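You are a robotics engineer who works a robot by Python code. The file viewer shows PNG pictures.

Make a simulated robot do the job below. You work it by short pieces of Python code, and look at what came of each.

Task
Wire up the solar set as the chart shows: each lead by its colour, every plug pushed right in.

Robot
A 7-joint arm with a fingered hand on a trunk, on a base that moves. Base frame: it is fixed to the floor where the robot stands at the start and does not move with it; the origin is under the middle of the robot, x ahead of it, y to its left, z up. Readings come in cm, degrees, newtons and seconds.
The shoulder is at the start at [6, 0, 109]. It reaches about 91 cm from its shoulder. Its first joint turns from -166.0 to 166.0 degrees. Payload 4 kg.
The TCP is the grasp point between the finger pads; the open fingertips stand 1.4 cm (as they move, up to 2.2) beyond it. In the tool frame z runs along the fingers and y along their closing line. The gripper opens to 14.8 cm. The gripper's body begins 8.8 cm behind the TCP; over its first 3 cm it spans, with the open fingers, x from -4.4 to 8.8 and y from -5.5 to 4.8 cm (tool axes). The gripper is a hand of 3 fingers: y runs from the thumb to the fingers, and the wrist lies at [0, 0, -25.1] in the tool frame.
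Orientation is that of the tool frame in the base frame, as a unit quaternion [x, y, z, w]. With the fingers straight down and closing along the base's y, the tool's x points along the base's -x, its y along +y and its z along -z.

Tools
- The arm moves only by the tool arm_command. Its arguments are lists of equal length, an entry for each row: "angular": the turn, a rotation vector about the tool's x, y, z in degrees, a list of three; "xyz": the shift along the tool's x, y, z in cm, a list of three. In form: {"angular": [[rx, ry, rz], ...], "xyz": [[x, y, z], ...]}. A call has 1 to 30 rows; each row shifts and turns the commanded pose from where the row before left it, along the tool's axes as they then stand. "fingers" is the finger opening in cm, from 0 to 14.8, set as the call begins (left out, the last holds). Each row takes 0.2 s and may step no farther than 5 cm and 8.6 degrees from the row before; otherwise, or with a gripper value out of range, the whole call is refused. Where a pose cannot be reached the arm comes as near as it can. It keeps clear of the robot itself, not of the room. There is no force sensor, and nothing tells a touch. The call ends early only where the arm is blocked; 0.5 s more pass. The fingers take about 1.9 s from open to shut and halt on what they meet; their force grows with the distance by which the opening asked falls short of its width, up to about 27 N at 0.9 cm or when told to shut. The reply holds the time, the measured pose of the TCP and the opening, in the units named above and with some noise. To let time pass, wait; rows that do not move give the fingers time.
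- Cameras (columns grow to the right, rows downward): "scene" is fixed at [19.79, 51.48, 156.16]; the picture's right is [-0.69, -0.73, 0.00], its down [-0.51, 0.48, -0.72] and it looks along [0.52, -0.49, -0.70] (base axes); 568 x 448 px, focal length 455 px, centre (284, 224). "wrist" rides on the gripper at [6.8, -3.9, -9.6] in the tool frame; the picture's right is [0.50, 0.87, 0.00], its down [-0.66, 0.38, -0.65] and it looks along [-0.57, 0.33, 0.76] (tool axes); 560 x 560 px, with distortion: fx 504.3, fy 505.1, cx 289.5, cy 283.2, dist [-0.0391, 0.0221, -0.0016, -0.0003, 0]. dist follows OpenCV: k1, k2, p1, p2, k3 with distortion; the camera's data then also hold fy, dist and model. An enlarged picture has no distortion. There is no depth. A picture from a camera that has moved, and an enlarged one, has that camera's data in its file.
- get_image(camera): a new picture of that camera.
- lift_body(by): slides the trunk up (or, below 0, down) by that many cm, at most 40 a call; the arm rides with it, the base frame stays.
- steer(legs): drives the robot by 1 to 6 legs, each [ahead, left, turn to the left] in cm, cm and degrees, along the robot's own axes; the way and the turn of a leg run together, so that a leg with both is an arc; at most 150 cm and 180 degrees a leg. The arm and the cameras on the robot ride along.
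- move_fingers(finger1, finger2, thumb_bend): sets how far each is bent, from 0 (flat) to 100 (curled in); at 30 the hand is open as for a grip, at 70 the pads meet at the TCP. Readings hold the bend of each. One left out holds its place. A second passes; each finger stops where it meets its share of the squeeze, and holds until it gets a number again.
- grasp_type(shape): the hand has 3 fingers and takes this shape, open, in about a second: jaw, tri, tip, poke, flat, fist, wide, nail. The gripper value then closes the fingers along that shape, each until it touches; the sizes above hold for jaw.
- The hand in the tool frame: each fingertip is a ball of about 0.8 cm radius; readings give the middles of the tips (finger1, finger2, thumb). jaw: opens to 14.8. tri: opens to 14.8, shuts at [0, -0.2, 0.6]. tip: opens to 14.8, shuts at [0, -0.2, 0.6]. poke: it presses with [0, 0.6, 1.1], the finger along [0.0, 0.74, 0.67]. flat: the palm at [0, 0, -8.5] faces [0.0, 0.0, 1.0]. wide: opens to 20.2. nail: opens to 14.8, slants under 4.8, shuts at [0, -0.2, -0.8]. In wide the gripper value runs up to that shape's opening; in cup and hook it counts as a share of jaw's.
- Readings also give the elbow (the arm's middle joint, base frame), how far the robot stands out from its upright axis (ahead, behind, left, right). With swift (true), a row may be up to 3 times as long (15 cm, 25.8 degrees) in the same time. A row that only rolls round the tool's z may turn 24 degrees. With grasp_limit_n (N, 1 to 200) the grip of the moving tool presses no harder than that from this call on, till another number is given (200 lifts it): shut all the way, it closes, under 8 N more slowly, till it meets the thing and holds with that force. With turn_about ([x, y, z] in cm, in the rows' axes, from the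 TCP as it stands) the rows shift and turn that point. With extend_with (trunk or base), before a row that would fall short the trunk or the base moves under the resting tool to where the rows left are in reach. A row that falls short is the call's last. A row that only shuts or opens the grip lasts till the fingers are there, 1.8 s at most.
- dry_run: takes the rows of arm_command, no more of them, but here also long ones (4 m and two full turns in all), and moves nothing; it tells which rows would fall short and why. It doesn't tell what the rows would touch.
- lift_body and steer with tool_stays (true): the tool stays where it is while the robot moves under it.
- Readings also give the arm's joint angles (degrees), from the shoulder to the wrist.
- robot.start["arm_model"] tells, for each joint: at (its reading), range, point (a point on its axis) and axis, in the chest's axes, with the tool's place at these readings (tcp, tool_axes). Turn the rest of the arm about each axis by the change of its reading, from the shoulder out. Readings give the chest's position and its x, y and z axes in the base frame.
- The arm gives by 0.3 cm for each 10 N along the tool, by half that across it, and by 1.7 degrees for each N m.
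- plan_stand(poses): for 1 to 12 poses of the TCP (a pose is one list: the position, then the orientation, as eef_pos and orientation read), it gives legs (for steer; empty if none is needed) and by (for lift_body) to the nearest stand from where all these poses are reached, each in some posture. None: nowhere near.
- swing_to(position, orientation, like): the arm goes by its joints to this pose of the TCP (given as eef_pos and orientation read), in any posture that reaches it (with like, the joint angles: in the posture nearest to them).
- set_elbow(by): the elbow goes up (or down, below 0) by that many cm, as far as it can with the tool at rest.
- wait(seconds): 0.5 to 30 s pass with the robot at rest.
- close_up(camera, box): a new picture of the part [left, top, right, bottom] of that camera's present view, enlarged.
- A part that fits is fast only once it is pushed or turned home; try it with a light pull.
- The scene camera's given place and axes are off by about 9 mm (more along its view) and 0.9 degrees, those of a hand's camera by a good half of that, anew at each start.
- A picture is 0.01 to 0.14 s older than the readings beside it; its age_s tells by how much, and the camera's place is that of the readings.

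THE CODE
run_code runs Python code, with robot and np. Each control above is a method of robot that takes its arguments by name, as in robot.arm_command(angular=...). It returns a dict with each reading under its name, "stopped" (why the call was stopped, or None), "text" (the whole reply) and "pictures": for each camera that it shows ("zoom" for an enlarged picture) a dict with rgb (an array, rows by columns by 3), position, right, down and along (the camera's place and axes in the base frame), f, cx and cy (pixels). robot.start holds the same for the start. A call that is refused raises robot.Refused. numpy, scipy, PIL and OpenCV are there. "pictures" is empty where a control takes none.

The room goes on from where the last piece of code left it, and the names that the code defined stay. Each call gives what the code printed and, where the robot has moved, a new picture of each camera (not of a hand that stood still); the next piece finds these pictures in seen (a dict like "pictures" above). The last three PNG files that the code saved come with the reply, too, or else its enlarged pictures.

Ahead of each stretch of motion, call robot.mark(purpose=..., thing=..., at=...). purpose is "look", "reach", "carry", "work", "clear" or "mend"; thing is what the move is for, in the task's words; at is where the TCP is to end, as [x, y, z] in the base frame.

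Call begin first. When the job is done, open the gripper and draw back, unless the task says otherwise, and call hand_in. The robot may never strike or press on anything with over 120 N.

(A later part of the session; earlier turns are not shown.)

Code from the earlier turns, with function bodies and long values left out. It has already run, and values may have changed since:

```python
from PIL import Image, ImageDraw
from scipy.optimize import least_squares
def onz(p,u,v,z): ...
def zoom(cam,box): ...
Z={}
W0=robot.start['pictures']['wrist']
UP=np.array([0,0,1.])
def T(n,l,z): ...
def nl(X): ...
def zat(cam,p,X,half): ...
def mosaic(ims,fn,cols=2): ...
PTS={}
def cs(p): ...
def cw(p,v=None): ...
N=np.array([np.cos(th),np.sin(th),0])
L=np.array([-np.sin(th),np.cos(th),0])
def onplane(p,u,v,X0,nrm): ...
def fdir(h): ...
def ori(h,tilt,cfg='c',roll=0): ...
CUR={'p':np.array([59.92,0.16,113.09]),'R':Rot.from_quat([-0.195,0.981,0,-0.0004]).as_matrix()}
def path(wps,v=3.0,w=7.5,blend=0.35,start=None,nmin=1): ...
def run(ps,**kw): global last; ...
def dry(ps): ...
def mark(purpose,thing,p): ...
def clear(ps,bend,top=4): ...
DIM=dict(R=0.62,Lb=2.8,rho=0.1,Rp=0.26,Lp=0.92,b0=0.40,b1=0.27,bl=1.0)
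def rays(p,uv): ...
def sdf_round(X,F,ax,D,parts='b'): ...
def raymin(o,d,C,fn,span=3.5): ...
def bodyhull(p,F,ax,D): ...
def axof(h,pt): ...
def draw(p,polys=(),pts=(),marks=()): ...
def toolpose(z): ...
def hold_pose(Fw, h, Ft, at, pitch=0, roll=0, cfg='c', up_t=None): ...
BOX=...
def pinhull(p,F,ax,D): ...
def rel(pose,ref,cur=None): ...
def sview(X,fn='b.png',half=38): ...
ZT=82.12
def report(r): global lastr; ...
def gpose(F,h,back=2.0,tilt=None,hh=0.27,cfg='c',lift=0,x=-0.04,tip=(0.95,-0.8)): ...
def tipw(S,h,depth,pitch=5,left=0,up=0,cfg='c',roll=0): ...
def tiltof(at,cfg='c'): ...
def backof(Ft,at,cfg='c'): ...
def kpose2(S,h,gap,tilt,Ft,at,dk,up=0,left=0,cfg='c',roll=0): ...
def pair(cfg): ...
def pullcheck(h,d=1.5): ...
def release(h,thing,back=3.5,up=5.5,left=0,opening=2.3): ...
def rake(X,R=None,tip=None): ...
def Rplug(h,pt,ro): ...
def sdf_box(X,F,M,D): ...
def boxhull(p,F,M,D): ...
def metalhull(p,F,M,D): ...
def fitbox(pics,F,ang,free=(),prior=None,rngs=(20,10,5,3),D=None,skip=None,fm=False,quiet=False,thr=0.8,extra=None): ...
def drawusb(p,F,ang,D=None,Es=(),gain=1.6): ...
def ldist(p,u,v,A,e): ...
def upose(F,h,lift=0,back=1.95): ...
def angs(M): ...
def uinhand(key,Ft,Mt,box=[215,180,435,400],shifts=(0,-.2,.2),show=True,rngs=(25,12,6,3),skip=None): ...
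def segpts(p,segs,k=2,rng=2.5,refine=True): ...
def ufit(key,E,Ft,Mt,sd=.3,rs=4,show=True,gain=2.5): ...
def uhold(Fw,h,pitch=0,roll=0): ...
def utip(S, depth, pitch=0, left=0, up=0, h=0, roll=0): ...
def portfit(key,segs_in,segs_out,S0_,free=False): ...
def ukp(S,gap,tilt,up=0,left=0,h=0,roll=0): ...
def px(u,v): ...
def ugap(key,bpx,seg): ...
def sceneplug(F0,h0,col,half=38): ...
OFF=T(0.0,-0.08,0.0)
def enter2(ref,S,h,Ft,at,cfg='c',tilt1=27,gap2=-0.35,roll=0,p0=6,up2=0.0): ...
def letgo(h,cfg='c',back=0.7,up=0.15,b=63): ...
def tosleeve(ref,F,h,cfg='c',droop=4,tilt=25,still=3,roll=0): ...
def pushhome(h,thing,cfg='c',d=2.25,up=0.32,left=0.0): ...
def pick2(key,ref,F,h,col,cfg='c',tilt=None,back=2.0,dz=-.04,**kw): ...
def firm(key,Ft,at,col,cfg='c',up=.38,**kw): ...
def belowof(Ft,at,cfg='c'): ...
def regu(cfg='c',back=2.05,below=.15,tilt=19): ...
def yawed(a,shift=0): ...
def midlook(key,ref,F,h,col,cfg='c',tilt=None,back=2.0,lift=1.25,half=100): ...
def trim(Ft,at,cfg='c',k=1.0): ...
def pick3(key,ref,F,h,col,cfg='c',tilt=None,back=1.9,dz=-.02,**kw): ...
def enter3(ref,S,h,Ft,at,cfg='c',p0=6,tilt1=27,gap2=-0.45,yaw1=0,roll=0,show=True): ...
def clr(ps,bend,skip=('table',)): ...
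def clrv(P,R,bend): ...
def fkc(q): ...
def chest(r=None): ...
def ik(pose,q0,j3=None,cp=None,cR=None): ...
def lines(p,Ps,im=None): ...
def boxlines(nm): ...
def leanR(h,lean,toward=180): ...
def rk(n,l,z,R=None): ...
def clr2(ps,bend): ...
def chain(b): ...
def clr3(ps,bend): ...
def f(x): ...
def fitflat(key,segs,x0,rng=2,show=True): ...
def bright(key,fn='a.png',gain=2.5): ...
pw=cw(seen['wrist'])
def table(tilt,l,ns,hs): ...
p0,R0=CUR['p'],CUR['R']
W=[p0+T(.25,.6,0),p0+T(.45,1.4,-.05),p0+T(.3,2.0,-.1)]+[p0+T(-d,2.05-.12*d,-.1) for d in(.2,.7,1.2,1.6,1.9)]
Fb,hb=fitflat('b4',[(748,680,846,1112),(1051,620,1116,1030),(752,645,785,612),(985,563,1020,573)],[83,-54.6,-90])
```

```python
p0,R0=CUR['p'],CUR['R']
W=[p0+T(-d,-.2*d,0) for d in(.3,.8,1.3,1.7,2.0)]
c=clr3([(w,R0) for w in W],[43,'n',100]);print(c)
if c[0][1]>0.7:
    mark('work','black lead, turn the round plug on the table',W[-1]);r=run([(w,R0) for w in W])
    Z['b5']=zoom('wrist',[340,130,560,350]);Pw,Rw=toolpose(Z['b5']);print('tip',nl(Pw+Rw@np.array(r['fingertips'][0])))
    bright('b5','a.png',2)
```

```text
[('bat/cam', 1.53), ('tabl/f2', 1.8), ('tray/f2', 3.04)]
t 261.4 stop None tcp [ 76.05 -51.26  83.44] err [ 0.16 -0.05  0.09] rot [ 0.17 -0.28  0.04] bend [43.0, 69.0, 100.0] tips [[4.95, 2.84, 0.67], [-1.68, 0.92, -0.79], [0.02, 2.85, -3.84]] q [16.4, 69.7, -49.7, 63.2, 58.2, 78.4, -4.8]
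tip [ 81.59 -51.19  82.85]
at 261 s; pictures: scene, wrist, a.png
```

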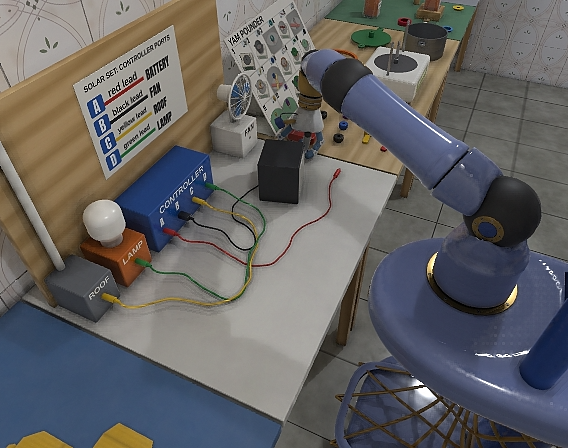

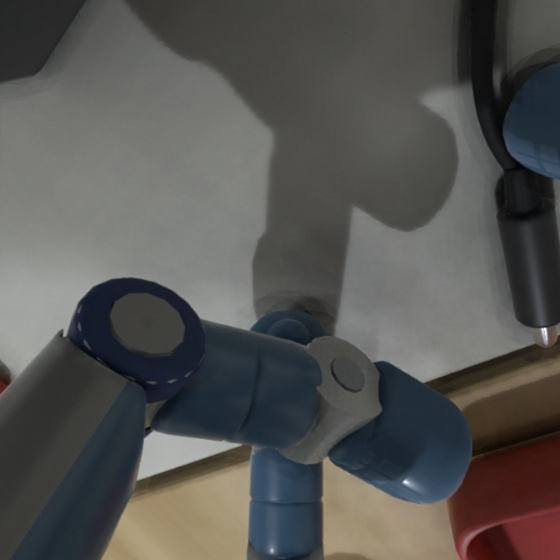

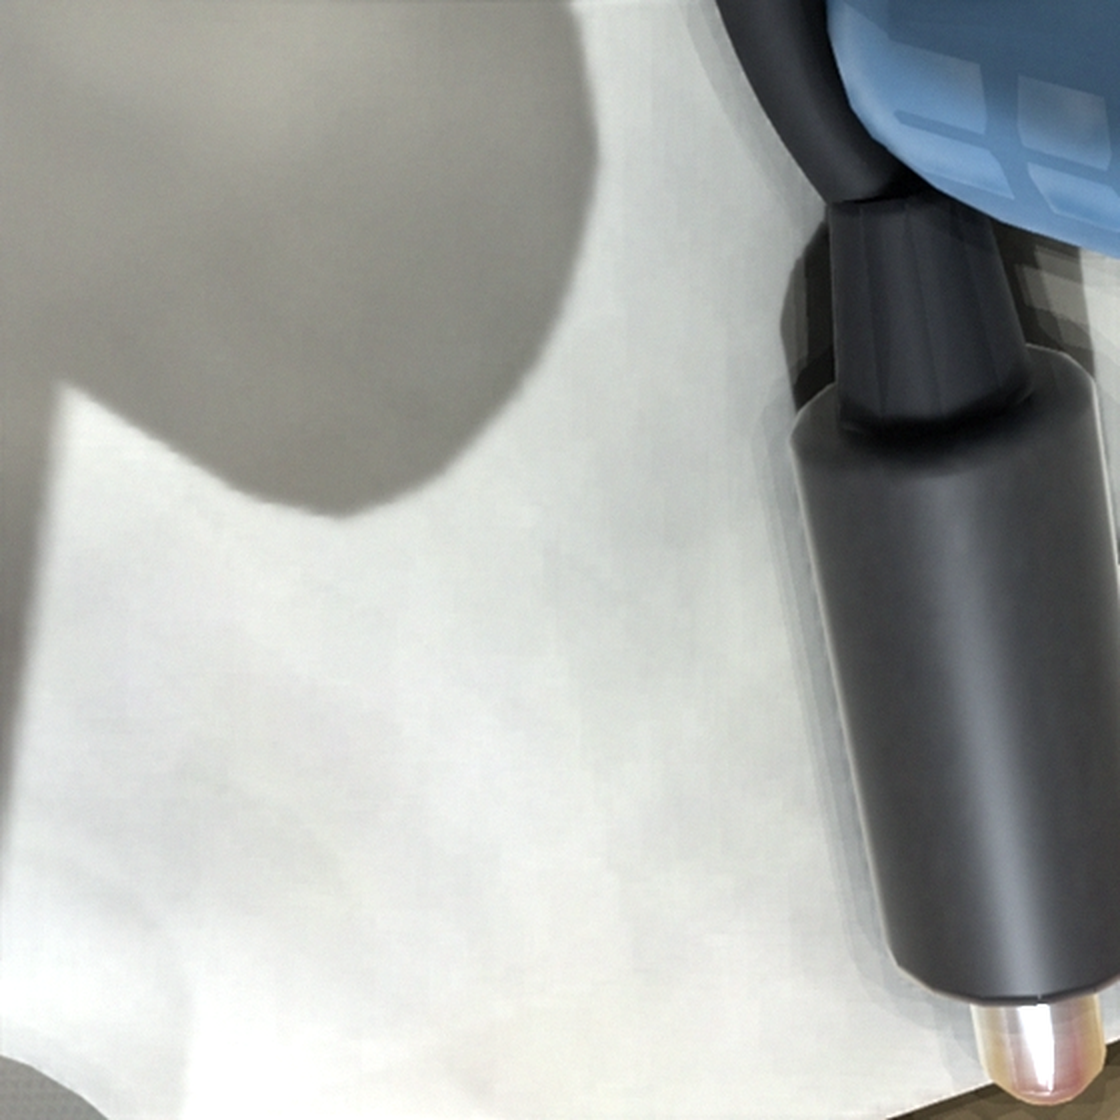

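```python
Fb,hb=fitflat('b5',[(793,455,890,945),(1095,395,1117,560),(797,420,832,386),(1035,345,1062,352),(905,972,960,998),(975,1003,1040,1004)],[80.5,-55.4,-97])
for tl in(19,16,13):
    print(tl,[ (dh,'%.2f %s'%clr([gpose(Fb-fdir(hb)*2+fdir(hb+dh)*2,hb+dh,tilt=tl,lift=x) for x in(0,3.4)],['n','n',100])) for dh in(-5,0,5)])
for tl in(19,15): table(tl,-53.6,(81,80,79,78,77),(-125,-115,-105,-95,-85))
pw=cw(seen['wrist']);print('bat FR bottom',nl(onz(pw,36,74,ZT)))
```

```text
F [ 80.39 -55.61  82.7 ] h -98.4 rear [ 80.8  -52.82  82.7 ] pinch [ 80.68 -53.63  82.7 ] med 0.59
19 [(-5, '-0.15 fan/cam'), (0, '0.40 fan/cam'), (5, '1.02 fan/cam')]
16 [(-5, '-0.06 fan/cam'), (0, '0.46 fan/cam'), (5, '1.04 fan/cam')]
13 [(-5, '0.04 fan/cam'), (0, '0.52 fan/cam'), (5, '1.07 fan/cam')]
tilt 19 l -53.6 (-125, -115, -105, -95, -85)
  n 81 -2.0 fan/cam  -1.5 fan/cam  -0.6 fan/cam   0.5 fan/cam   1.0 bat/pa  
  n 80 -1.0 fan/cam  -0.5 fan/cam   0.4 fan/cam   0.9 bat/pa    0.7 bat/pa  
  n 79 -0.0 fan/cam   0.5 fan/cam   1.0 bat/pa    0.6 bat/pa    0.4 bat/pa  
  n 78  1.0 fan/cam   1.1 bat/pa    0.7 bat/pa    0.3 bat/pa    0.2 bat/pa  
  n 77  1.4 bat/pa    0.8 bat/pa    0.4 bat/pa    0.0 bat/pa   -0.1 bat/pa  
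tilt 15 l -53.6 (-125, -115, -105, -95, -85)
  n 81 -1.7 fan/cam  -1.3 fan/cam  -0.5 fan/cam   0.6 fan/cam   1.7 bat/pa  
  n 80 -0.7 fan/cam  -0.3 fan/cam   0.5 fan/cam   1.5 bat/pa    1.4 bat/pa  
  n 79  0.3 fan/cam   0.7 fan/cam   1.5 fan/cam   1.2 bat/pa    1.1 bat/pa  
  n 78  1.3 fan/cam   1.6 bat/pa    1.3 bat/pa    1.0 bat/pa    0.8 bat/pa  
  n 77  1.9 bat/pa    1.4 bat/pa    1.0 bat/pa    0.7 bat/pa    0.6 bat/pa  
bat FR bottom [ 72.63 -45.42  82.12]
at 261 s; pictures: a.png
```

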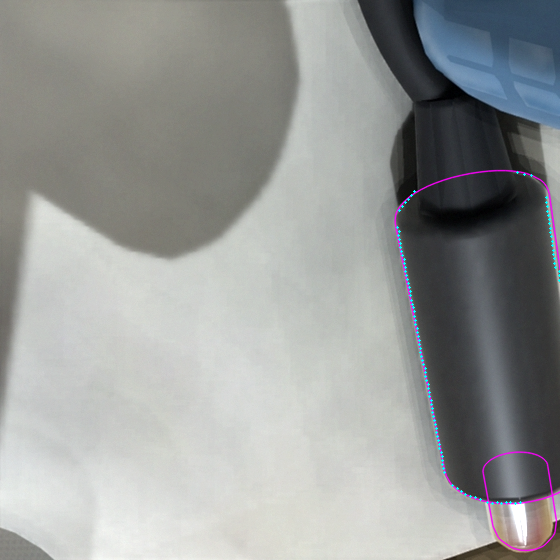

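```python
p0,R0=CUR['p'],CUR['R'];TILT=17
Fe=Fb+T(-1.0,-.1,0);hov=gpose(Fe-OFF,-99,lift=3.4)
W=[(p0+T(-.4,0,0),R0),(p0+T(-.85,0,0),R0),(p0+T(-1.1,0,0),R0),(p0+T(-1.0,0,.7),R0),(p0+T(-.7,-.3,1.8),R0),(p0+T(-.3,-.8,2.8),R0)]
ps2=path([(hov[0]+UP*.8,hov[1]),hov],v=1.5,w=6,start=W[-1])
print(clr3(W,[43,'n',100]));clear(ps2[:3],[43,'n',100],3);clear(ps2,['n','n','n'],3);dry(W+ps2+[gpose(Fe,-99)])
```

```text
[('bat/cam', 1.26), ('tabl/f2', 1.8), ('tray/f2', 3.96)]
[('table', (2.64, 'f1')), ('bat', (3.39, 'cam')), ('tray', (4.32, 'f2'))]
[('bat', (1.51, 'th')), ('fanhead', (2.46, 'cam')), ('fan', (2.48, 'cam'))]
18 rows every row is in reach
fingertips at the last pose, as now bent (base frame): [[99.2, -22.4, 82.2], [92.2, -21.7, 83.0], [94.1, -22.3, 86.5]]
at 261 s; pictures: scene, wrist
```

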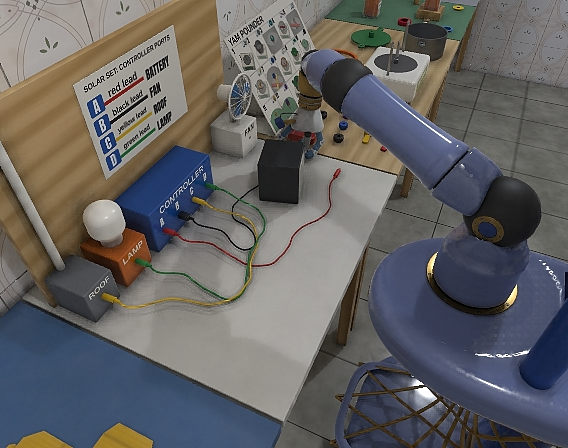

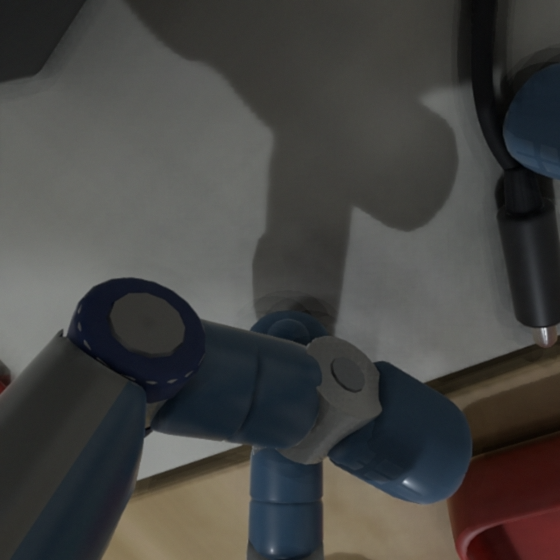

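```python
mark('work','black lead, draw the round plug into the open',W[2][0]);r=run(W)
mark('reach','black lead, round plug',gpose(Fe,-99)[0]);r=run(ps2,fingers=2.3,grasp_limit_n=12)
r=robot.move_fingers(thumb_bend=100);report(r)
Z['b6']=zoom('wrist',[170,90,400,320]);bright('b6','a.png',2)
```

```text
t 263.2 stop None tcp [ 75.73 -52.13  86.31] err [ 0.14 -0.12  0.16] rot [ 0.04 -0.18  0.05] bend [43.0, 69.0, 100.0] tips [[4.99, 2.93, 0.6], [-1.68, 0.92, -0.79], [0.02, 2.85, -3.84]] q [17.2, 67.3, -50.2, 62.4, 56.3, 80.9, -4.2]
t 265.8 stop None tcp [ 79.92 -53.11  85.37] err [ 0.08 -0.11  0.04] rot [ 0.05 -0.28  0.02] bend [69.0, 69.0, 57.0] tips [[1.68, 0.92, -0.8], [-1.68, 0.92, -0.79], [0.02, -1.9, -0.74]] q [-3.0, 75.3, -67.3, 68.2, 55.1, 62.8, 45.4]
t 267.1 stop None tcp [ 79.92 -53.11  85.34] err [ 0.08 -0.11  0.01] rot [ 0.04 -0.26  0.15] bend [69.0, 69.0, 91.0] tips [[1.68, 0.92, -0.8], [-1.68, 0.92, -0.79], [0.02, 1.12, -2.32]] q [-3.0, 75.3, -67.3, 68.2, 55.1, 62.8, 45.4]
at 267 s; pictures: scene, wrist, a.png
```

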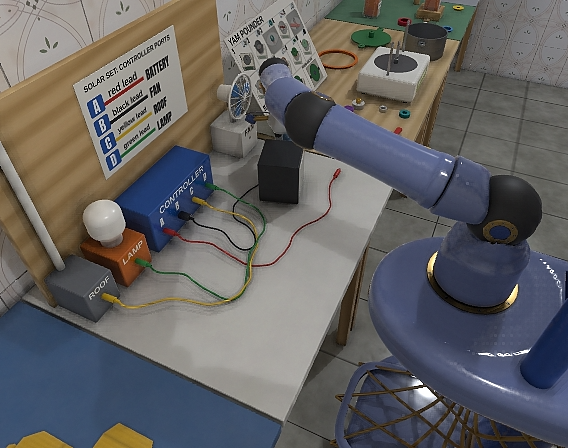

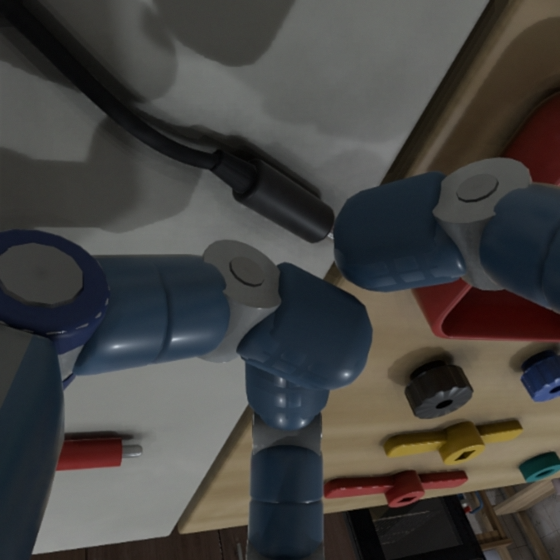

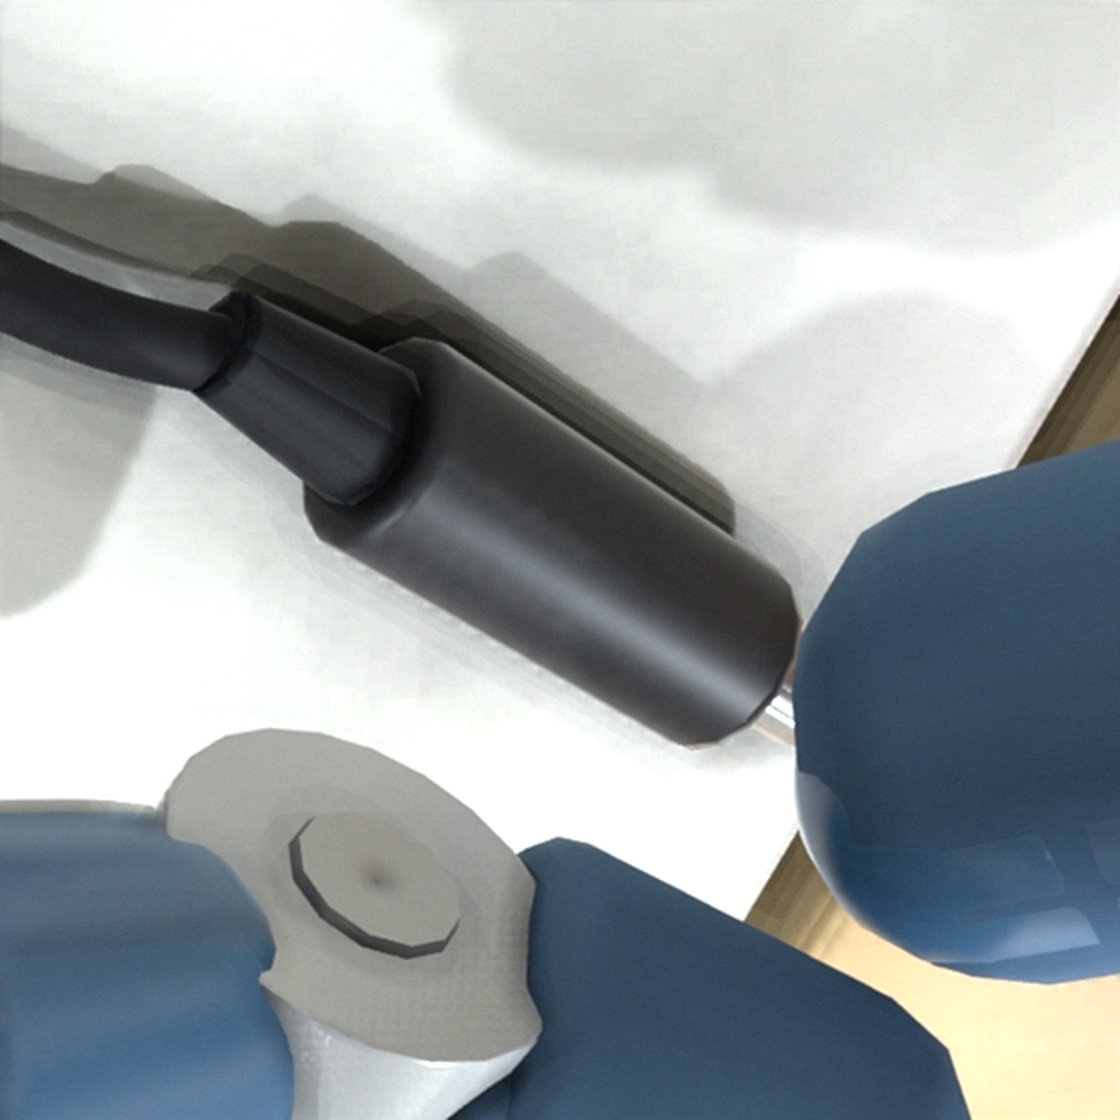

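```python
def kfit(key,segs,F0,h0,p0=0.5,prior=None,rng=2,show=True,gain=1.8):
    p=cw(Z[key]);E=segpts(Z[key],segs,rng=rng);o,d=rays(p,E)
    def f(x):
        ax=axof(x[3],x[4]);e,t=raymin(o,d,x[:3]-ax*1.4,lambda X:sdf_round(X,x[:3],ax,DIM));return np.r_[e/t*p['f'],prior(x) if prior else []]
    s=least_squares(f,np.r_[F0,h0+.013,p0+.013],loss='soft_l1',f_scale=.7,x_scale=[.1,.1,.1,2,2]);F,h,pt=s.x[:3],s.x[3],s.x[4]
    print('F',nl(F),'h %.1f pitch %.1f'%(h,pt),'med %.2f'%np.median(np.abs(s.fun)))
    im=draw({'rgb':np.clip(p['rgb'].astype(float)*gain,0,255).astype(np.uint8)},[bodyhull(p,F,axof(h,pt),DIM),pinhull(p,F,axof(h,pt),DIM)],[E]);Z[key+'_im']=im
    if show: mosaic([im],'a.png',1)
    return toolpose(Z[key]),F,h,pt
ref,F,h,pt=kfit('b6',[(450,347,770,563),(335,546,675,738),(305,488,308,518),(384,349,412,338),(787,582,797,612),(798,632,782,680),(772,700,752,722),(742,728,705,744)],Fe,-108,1,prior=lambda x:[(x[2]-82.68)/.1,(x[4]-1)/1])
print('pinch',nl(F-fdir(h)*2))
for tl in(19,17,14):
    print(tl,[ (dh,'%.2f %s'%clr([gpose(F-fdir(h)*1.9+fdir(h+dh)*1.9,h+dh,tilt=tl,lift=x,back=1.9) for x in(0,3.4)],['n','n',100])) for dh in(0,4,8)])
```

```text
F [ 78.73 -55.08  82.55] h -112.2 pitch 0.7 med 0.15
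pinch [ 79.49 -53.23  82.55]
19 [(0, '0.28 fan/cam'), (4, '0.62 fan/cam'), (8, '0.81 bat/pa')]
17 [(0, '0.38 fan/cam'), (4, '0.70 fan/cam'), (8, '1.07 fan/cam')]
14 [(0, '0.53 fan/cam'), (4, '0.83 fan/cam'), (8, '1.17 fan/cam')]
at 267 s; pictures: a.png
```

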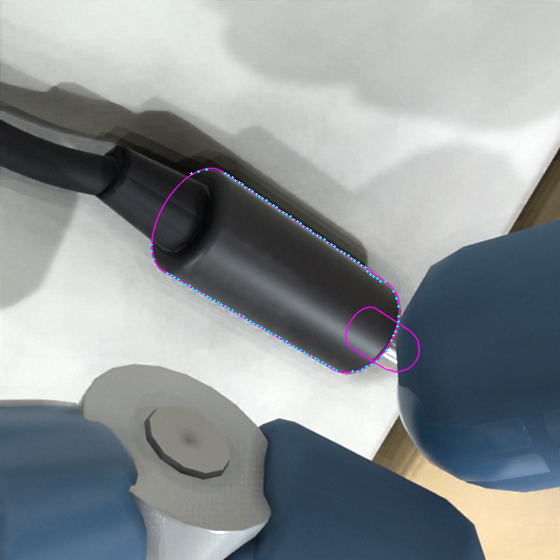

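```python
c_=cw(Z['b6'])['position'];F=c_+(F-c_)*(c_[2]-82.66)/(c_[2]-F[2]);hh_=h+3;F=F-fdir(h)*1.9+fdir(hh_)*1.9
g=gpose(F+UP*.01,hh_,back=1.9);Ft=g[1].T@(F-g[0]);at=g[1].T@fdir(h);print('cmd',nl(rel(g,ref)[0]))
ps=path([rel(gpose(F,hh_,lift=1.5,back=1.9),ref),rel(g,ref)],v=0.9,w=4);clear(ps,['n','n',100],4)
r=run(ps,grasp_limit_n=8)
assert r['bend'][2]>=97
r=robot.move_fingers(finger1=100,finger2=100);report(r)
Z['b7']=zoom('wrist',[225,190,425,390]);bright('b7','a.png',2.5)
z=sview(T(86,-47,90),half=38)
```

```text
cmd [ 79.81 -52.72  81.94]
[('table', (-0.18, 'f1')), ('fan', (0.46, 'cam')), ('bat', (1.35, 'palm')), ('fanhead', (1.56, 'cam'))]
t 268.8 stop None tcp [ 79.89 -52.88  81.89] err [ 0.08 -0.16 -0.05] rot [-0.25 -0.01  0.25] bend [69.0, 69.0, 100.0] tips [[1.68, 0.92, -0.8], [-1.68, 0.92, -0.79], [-0.03, 2.63, -4.06]] q [-1.5, 81.1, -68.4, 62.6, 56.4, 65.9, 58.5]
t 269.9 stop None tcp [ 79.89 -52.88  81.9 ] err [ 0.08 -0.16 -0.04] rot [-0.25 -0.01  0.25] bend [72.0, 73.0, 100.0] tips [[1.28, 0.56, -0.98], [-1.19, 0.49, -1.1], [-0.02, 2.66, -4.36]] q [-1.5, 81.1, -68.4, 62.6, 56.4, 65.9, 58.5]
at 270 s; pictures: scene, wrist, a.png, b.png
```

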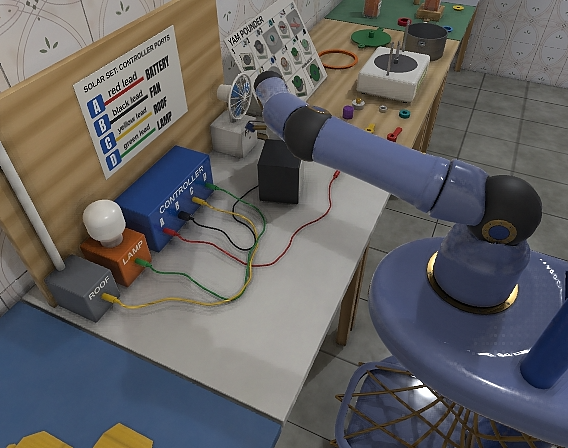

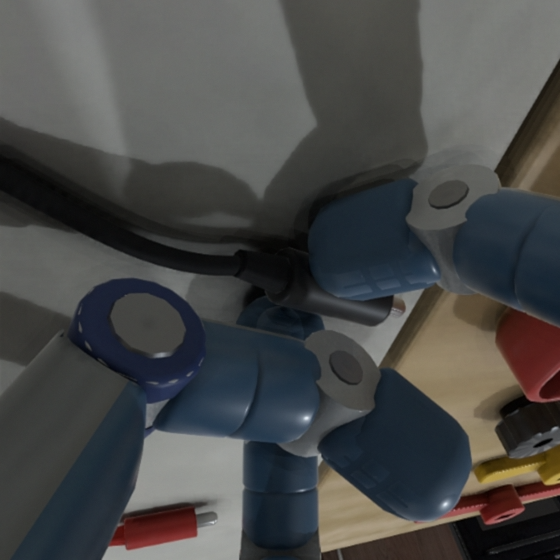

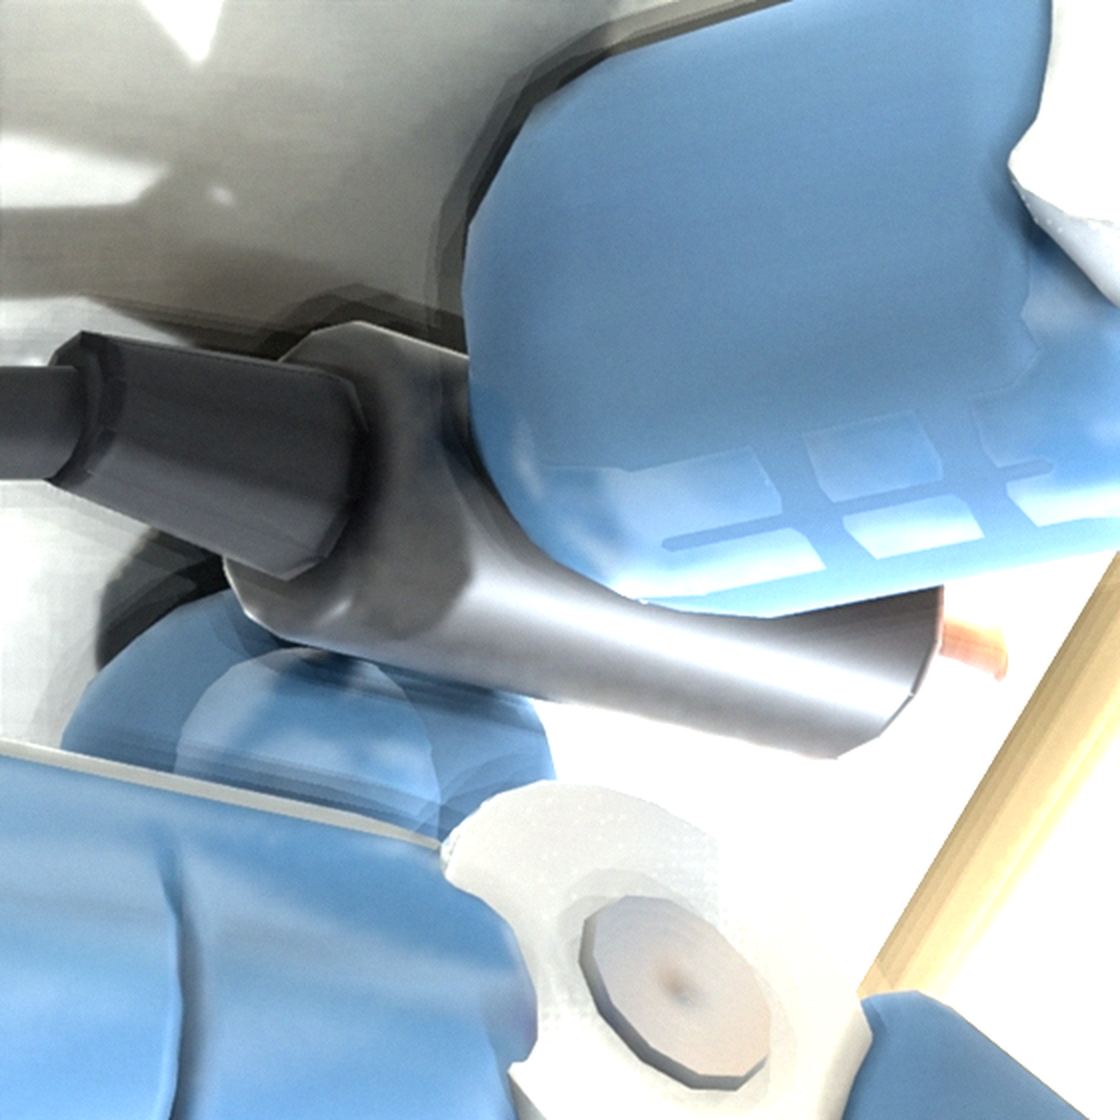

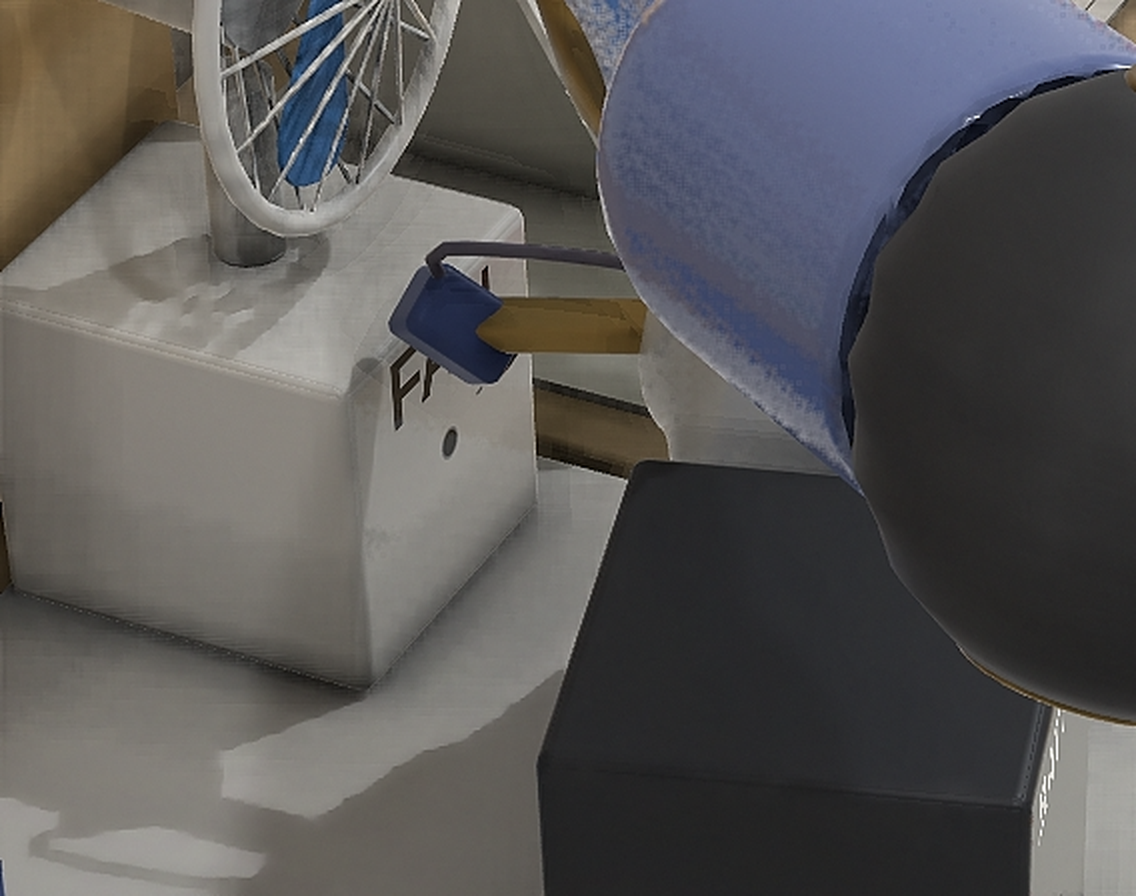

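```python
def kin(key,segs,Ft,at,**kw):
    p=cw(Z[key]);Pw,Rw=toolpose(Z[key]);a0=Rw@at;F0=Pw+Rw@Ft
    ref,F,h,pt=kfit(key,segs,F0,np.degrees(np.arctan2(a0@L,a0@N)),np.degrees(np.arcsin(a0[2])),prior=lambda x:[(x[:3]-F0)@p['along']/.3],**kw)
    Ft,at=Rw.T@(F-Pw),Rw.T@axof(h,pt);print('in hand',Ft,at,'tilt %.1f below %.2f back %.2f'%(tiltof(at),belowof(Ft,at),backof(Ft,at)));return ref,Ft,at
ref,Ft,at=kin('b7',[(280,358,312,332),(320,328,352,321),(368,322,465,355),(224,570,244,610),(252,619,282,638),(295,642,380,663),(560,702,820,758),(845,753,882,731),(892,722,915,693),(922,682,941,640),(943,630,944,592)],Ft,at,show=False)
if belowof(Ft,at)<0.6:
    p0,R0=CUR['p'],CUR['R']
    r=run([(p0+UP*.06,R0)],grasp_limit_n=30);r=robot.move_fingers(finger1=100,finger2=100);report(r)
    Z['b8']=zoom('wrist',[215,180,425,390])
    mark('carry','black lead, round plug to the FAN',PTS['fan']-N*4)
    p0=CUR['p'];r=run([(p0+UP*d,R0) for d in(0.3,0.9,1.7,2.5)])
    Z['b9']=zoom('wrist',[215,180,425,390]);bright('b9','a.png',2.2)
```

```text
F [ 78.99 -54.86  82.79] h -112.6 pitch -0.4 med 0.33
in hand [-0.04  2.41 -0.06] [-0.06  0.95  0.3 ] tilt 17.7 below 0.36 back 2.09
t 270.6 stop None tcp [ 79.95 -52.89  82.14] err [ 0.14 -0.18  0.14] rot [-0.25 -0.01  0.25] bend [72.0, 73.0, 100.0] tips [[1.28, 0.56, -0.98], [-1.19, 0.49, -1.1], [0.05, 2.74, -3.96]] q [-1.5, 81.0, -68.4, 62.6, 56.3, 66.0, 58.5]
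t 271.5 stop None tcp [ 79.87 -52.87  82.2 ] err [ 0.05 -0.15  0.2 ] rot [-0.29 -0.11  0.27] bend [72.0, 73.0, 100.0] tips [[1.23, 0.56, -0.66], [-1.04, 0.26, -0.61], [-0.02, 2.96, -3.93]] q [-1.5, 80.8, -68.6, 62.7, 56.3, 66.0, 58.4]
t 272.8 stop None tcp [ 79.89 -52.93  84.43] err [ 0.08 -0.22 -0.07] rot [-0.21  0.1   0.24] bend [72.0, 73.0, 100.0] tips [[1.19, 0.38, -0.47], [-1.04, 0.26, -0.61], [-0.02, 2.96, -3.93]] q [-1.8, 78.5, -69.2, 63.1, 54.9, 67.6, 58.1]
at 273 s; pictures: scene, wrist, a.png
```

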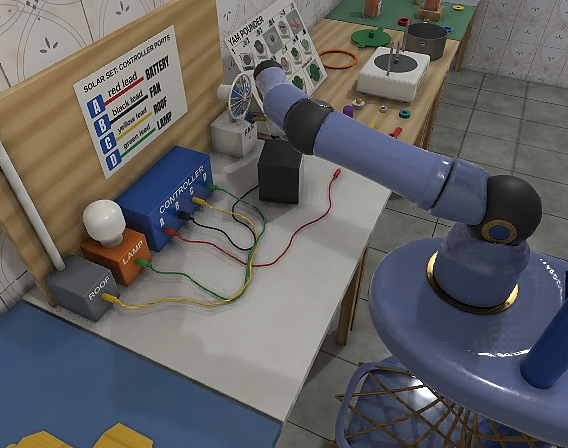

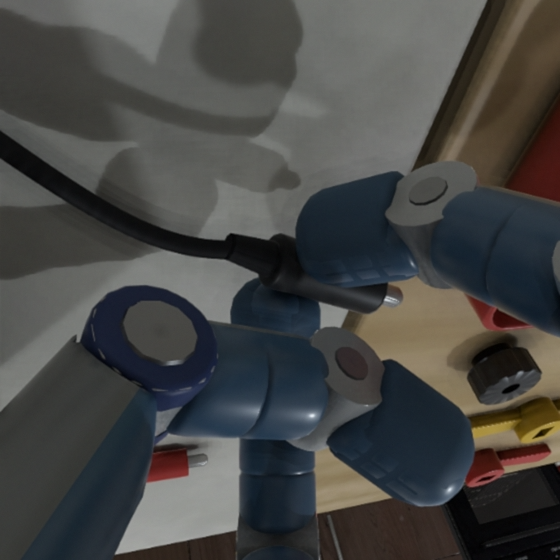

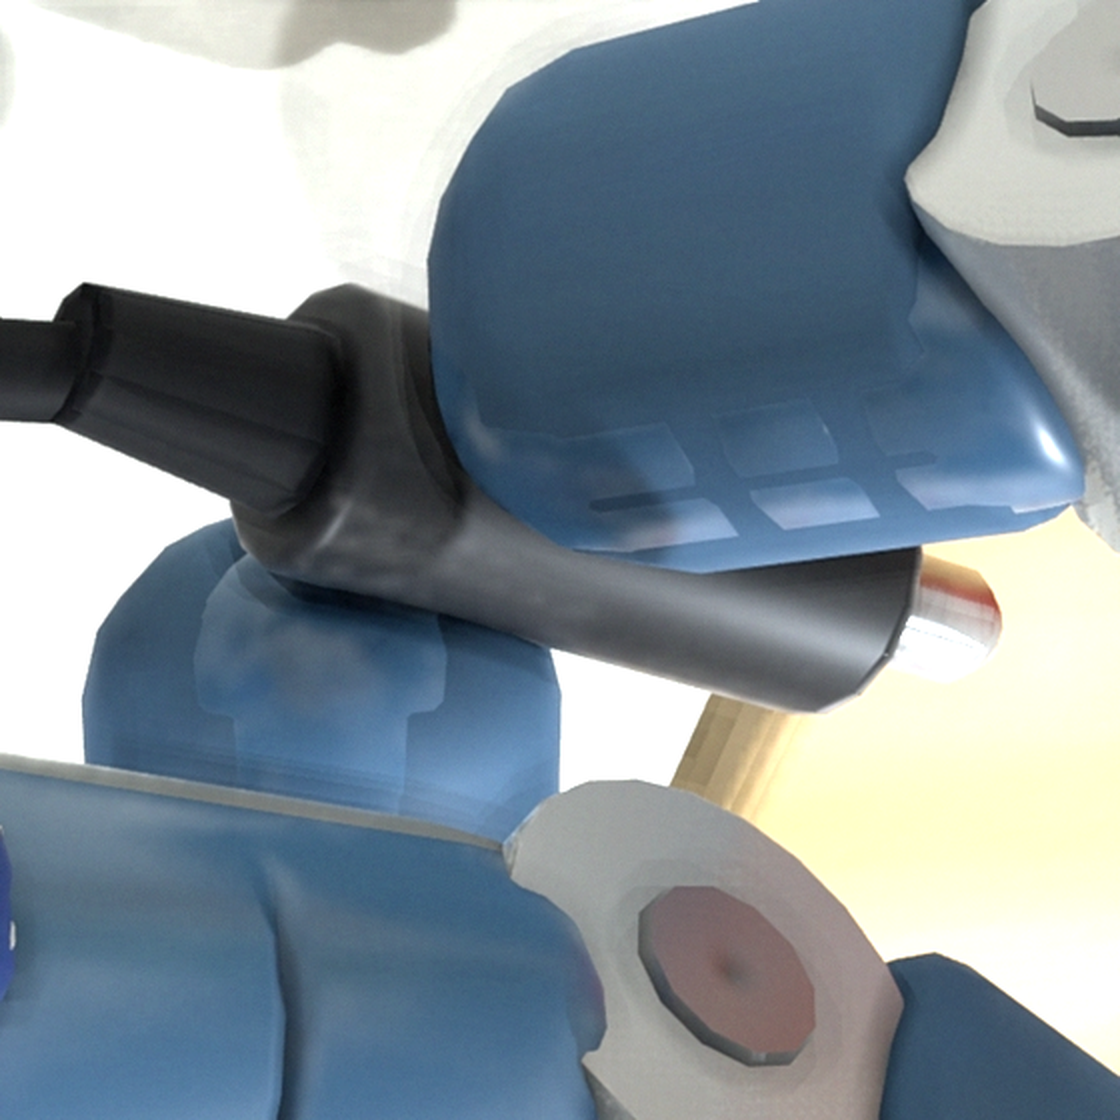

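```python
ref,Ft,at=kin('b9',[(287,318,312,296),(320,291,345,284),(360,286,426,309),(232,505,241,540),(247,554,270,571),(555,648,805,711),(832,709,858,692),(866,683,890,656),(897,645,913,608),(918,595,920,552)],Ft+np.array([0,-.1,.3]),at)
S=PTS['fan'].copy();BH=['n','n',100]
for RO in(18,22,26):
    print('roll',RO,[ '%.2f %s'%clr([p_],BH) for p_ in (tipw(S,0,-3,6,roll=RO),tipw(S,0,-0.8,6,roll=RO),kpose2(S,0,0.4,27,Ft,at,2.1,roll=RO),(S-N*4.6-UP*.45,ori(0,25,roll=RO)),(S-N*5.2+UP*3,ori(0,25,roll=RO)))])
RO=24
g1=tipw(S,0,-0.8,6,roll=RO);p0,R0=CUR['p'],CUR['R']
wps=[(p0+UP*2.5-N*.3,R0),hold_pose(T(81.5,-55,89.5),-80,Ft,at,4,4),hold_pose(T(85,-53.5,90),-40,Ft,at,5,16),hold_pose(T(86.8,-51.2,88.5),-8,Ft,at,6,RO),tipw(S,0,-2.5,6,up=.2,roll=RO),g1]
ps=path(wps,v=2.5,w=7.0);dry(ps+[kpose2(S,0,-0.4,27,Ft,at,2.1,roll=RO)]);clear(ps,BH,6)
print([round(float(clr([p_],BH)[0]),1) for p_ in ps])
```

```text
F [ 79.05 -54.91  85.1 ] h -109.5 pitch 3.9 med 0.64
in hand [0.03 2.29 0.21] [-0.01  0.97  0.23] tilt 13.4 below 0.27 back 2.09
roll 18 ['0.69 eas/f2', '0.29 eas/f2', '0.21 eas/f2', '0.13 eas/f2', '0.41 eas/f2']
roll 22 ['0.50 eas/f2', '-0.06 eas/f2', '-0.19 eas/f2', '-0.11 eas/f2', '0.23 eas/f2']
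roll 26 ['0.33 eas/f2', '-0.39 eas/f2', '-0.62 eas/f2', '-0.31 eas/f2', '0.09 eas/f2']
21 rows every row is in reach
fingertips at the last pose, as now bent (base frame): [[101.6, -13.9, 87.3], [102.4, -15.7, 86.5], [103.4, -16.0, 90.7]]
[('easel', (-0.23, 'f2')), ('fan', (1.37, 'f2')), ('fanhead', (1.63, 'cam')), ('bat', (1.99, 'palm')), ('table', (3.02, 'f1')), ('tray', (4.28, 'f1'))]
[1.6, 1.9, 2.2, 2.7, 2.8, 2.9, 3.1, 3.3, 3.5, 3.6, 3.8, 3.9, 3.8, 3.7, 3.3, 2.6, 1.6, 0.3, -0.1, -0.2]
at 273 s; pictures: scene, wrist, a.png
```

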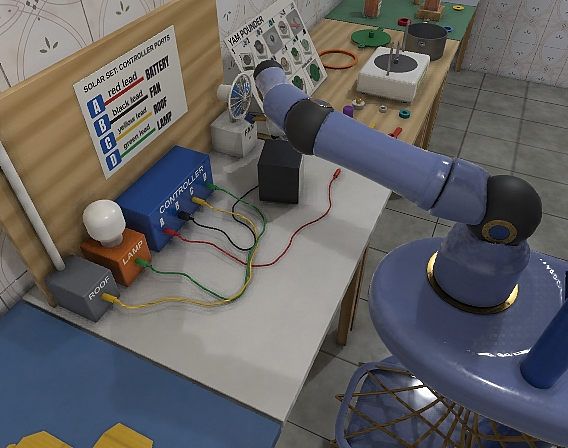

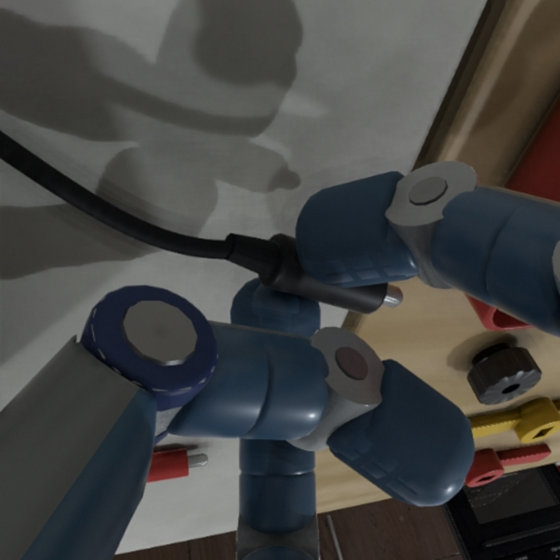

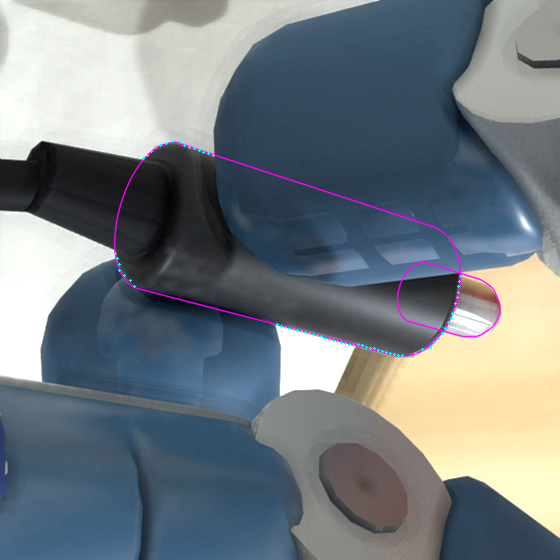

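```python
p=cs(Z['bs']);e0=onz(p,*px(812,250),ZT);e1=onplane(p,*px(690,0),e0,L);eb=onz(p,*px(595,195),ZT);er=onplane(p,*px(1020,0),e0,UP);print(nl(e0),nl(e1),nl(eb),nl(er))
pw=cw(Z['b0']);pw0=dict(W0,position=pw['position'],right=pw['right'],down=pw['down'],along=pw['along'])
BOX['easel']=((96,-76.5),0,(8,17),30)
for RO in(16,20,24):
    print('roll',RO)
    for p_ in (tipw(S,0,-2.5,6,roll=RO),tipw(S,0,-0.8,6,roll=RO),kpose2(S,0,0.4,27,Ft,at,2.1,roll=RO),(S-N*4.6-UP*.45,ori(0,25,roll=RO)),(S-N*5.2+UP*3,ori(0,25,roll=RO))): clear([p_],BH,3)
```

```text
[ 87.9  -59.69  82.12] [ 91.11 -59.69  88.44] [ 94.03 -59.62  82.12] [ 88.12 -72.8   82.12]
roll 16
[('bat', (1.15, 'cam')), ('easel', (2.08, 'f2')), ('fan', (3.13, 'f2'))]
[('fan', (1.43, 'f2')), ('bat', (1.5, 'cam')), ('easel', (1.91, 'f2'))]
[('fan', (0.28, 'f2')), ('bat', (1.15, 'cam')), ('fanhead', (1.38, 'f2'))]
[('bat', (0.69, 'cam')), ('easel', (1.81, 'f2')), ('fan', (2.46, 'f1'))]
[('easel', (2.02, 'f2')), ('fan', (3.06, 'f2')), ('bat', (3.49, 'cam'))]
roll 20
[('bat', (1.85, 'cam')), ('easel', (1.85, 'f2')), ('fan', (3.1, 'f2'))]
[('fan', (1.4, 'f2')), ('easel', (1.65, 'f2')), ('bat', (2.22, 'cam'))]
[('fan', (0.21, 'f2')), ('fanhead', (1.31, 'f2')), ('easel', (1.54, 'f2'))]
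[('bat', (1.38, 'cam')), ('easel', (1.56, 'f2')), ('fan', (2.46, 'f1'))]
[('easel', (1.78, 'f2')), ('fan', (3.06, 'f2')), ('bat', (4.02, 'cam'))]
roll 24
[('easel', (1.66, 'f2')), ('bat', (2.56, 'cam')), ('fan', (3.07, 'f2'))]
[('easel', (1.27, 'palm')), ('fan', (1.37, 'f2')), ('fanhead', (2.47, 'f2'))]
[('fan', (0.15, 'f2')), ('easel', (1.14, 'f2')), ('fanhead', (1.25, 'f2'))]
[('easel', (1.33, 'f2')), ('bat', (2.07, 'cam')), ('fan', (2.46, 'f1'))]
[('easel', (1.58, 'f2')), ('fan', (3.06, 'f2')), ('fanhead', (4.16, 'f1'))]
at 273 s; pictures: none, as the robot has not moved
```

```python
RO=21;S=T(91.4,-50.55,86.58)
g1=tipw(S,0,-0.8,6,roll=RO);p0,R0=CUR['p'],CUR['R']
wps=[(p0+UP*2.5-N*.3,R0),hold_pose(T(81.5,-55,89.5),-80,Ft,at,4,4),hold_pose(T(85,-53.5,90),-40,Ft,at,5,14),hold_pose(T(86.8,-51.2,88.5),-8,Ft,at,6,RO),tipw(S,0,-2.5,6,up=.2,roll=RO),g1]
ps=path(wps,v=2.5,w=7.0);clear(ps,BH,4)
mark('carry','black lead, round plug to the FAN',g1[0]);r=run(ps)
Z['b10']=zoom('wrist',[225,180,445,400]);p=cw(Z['b10'])
Z['b10c']=zat('wrist',dict(W0,position=p['position'],right=p['right'],down=p['down'],along=p['along']),S,47)
bright('b10','a.png',1.8);bright('b10c','b.png',1.3)
```

```text
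[('fan', (1.34, 'f2')), ('easel', (1.51, 'f2')), ('fanhead', (1.63, 'cam')), ('bat', (1.99, 'palm'))]
t 277.2 stop None tcp [ 87.57 -50.4   86.02] err [ 0.09 -0.    0.06] rot [ 0.18 -0.01 -0.29] bend [72.0, 73.0, 100.0] tips [[1.19, 0.38, -0.47], [-1.04, 0.26, -0.61], [0.02, 2.84, -4.13]] q [28.4, 74.1, -32.9, 40.1, 62.7, 76.9, -55.2]
at 277 s; pictures: scene, wrist, a.png, b.png
```

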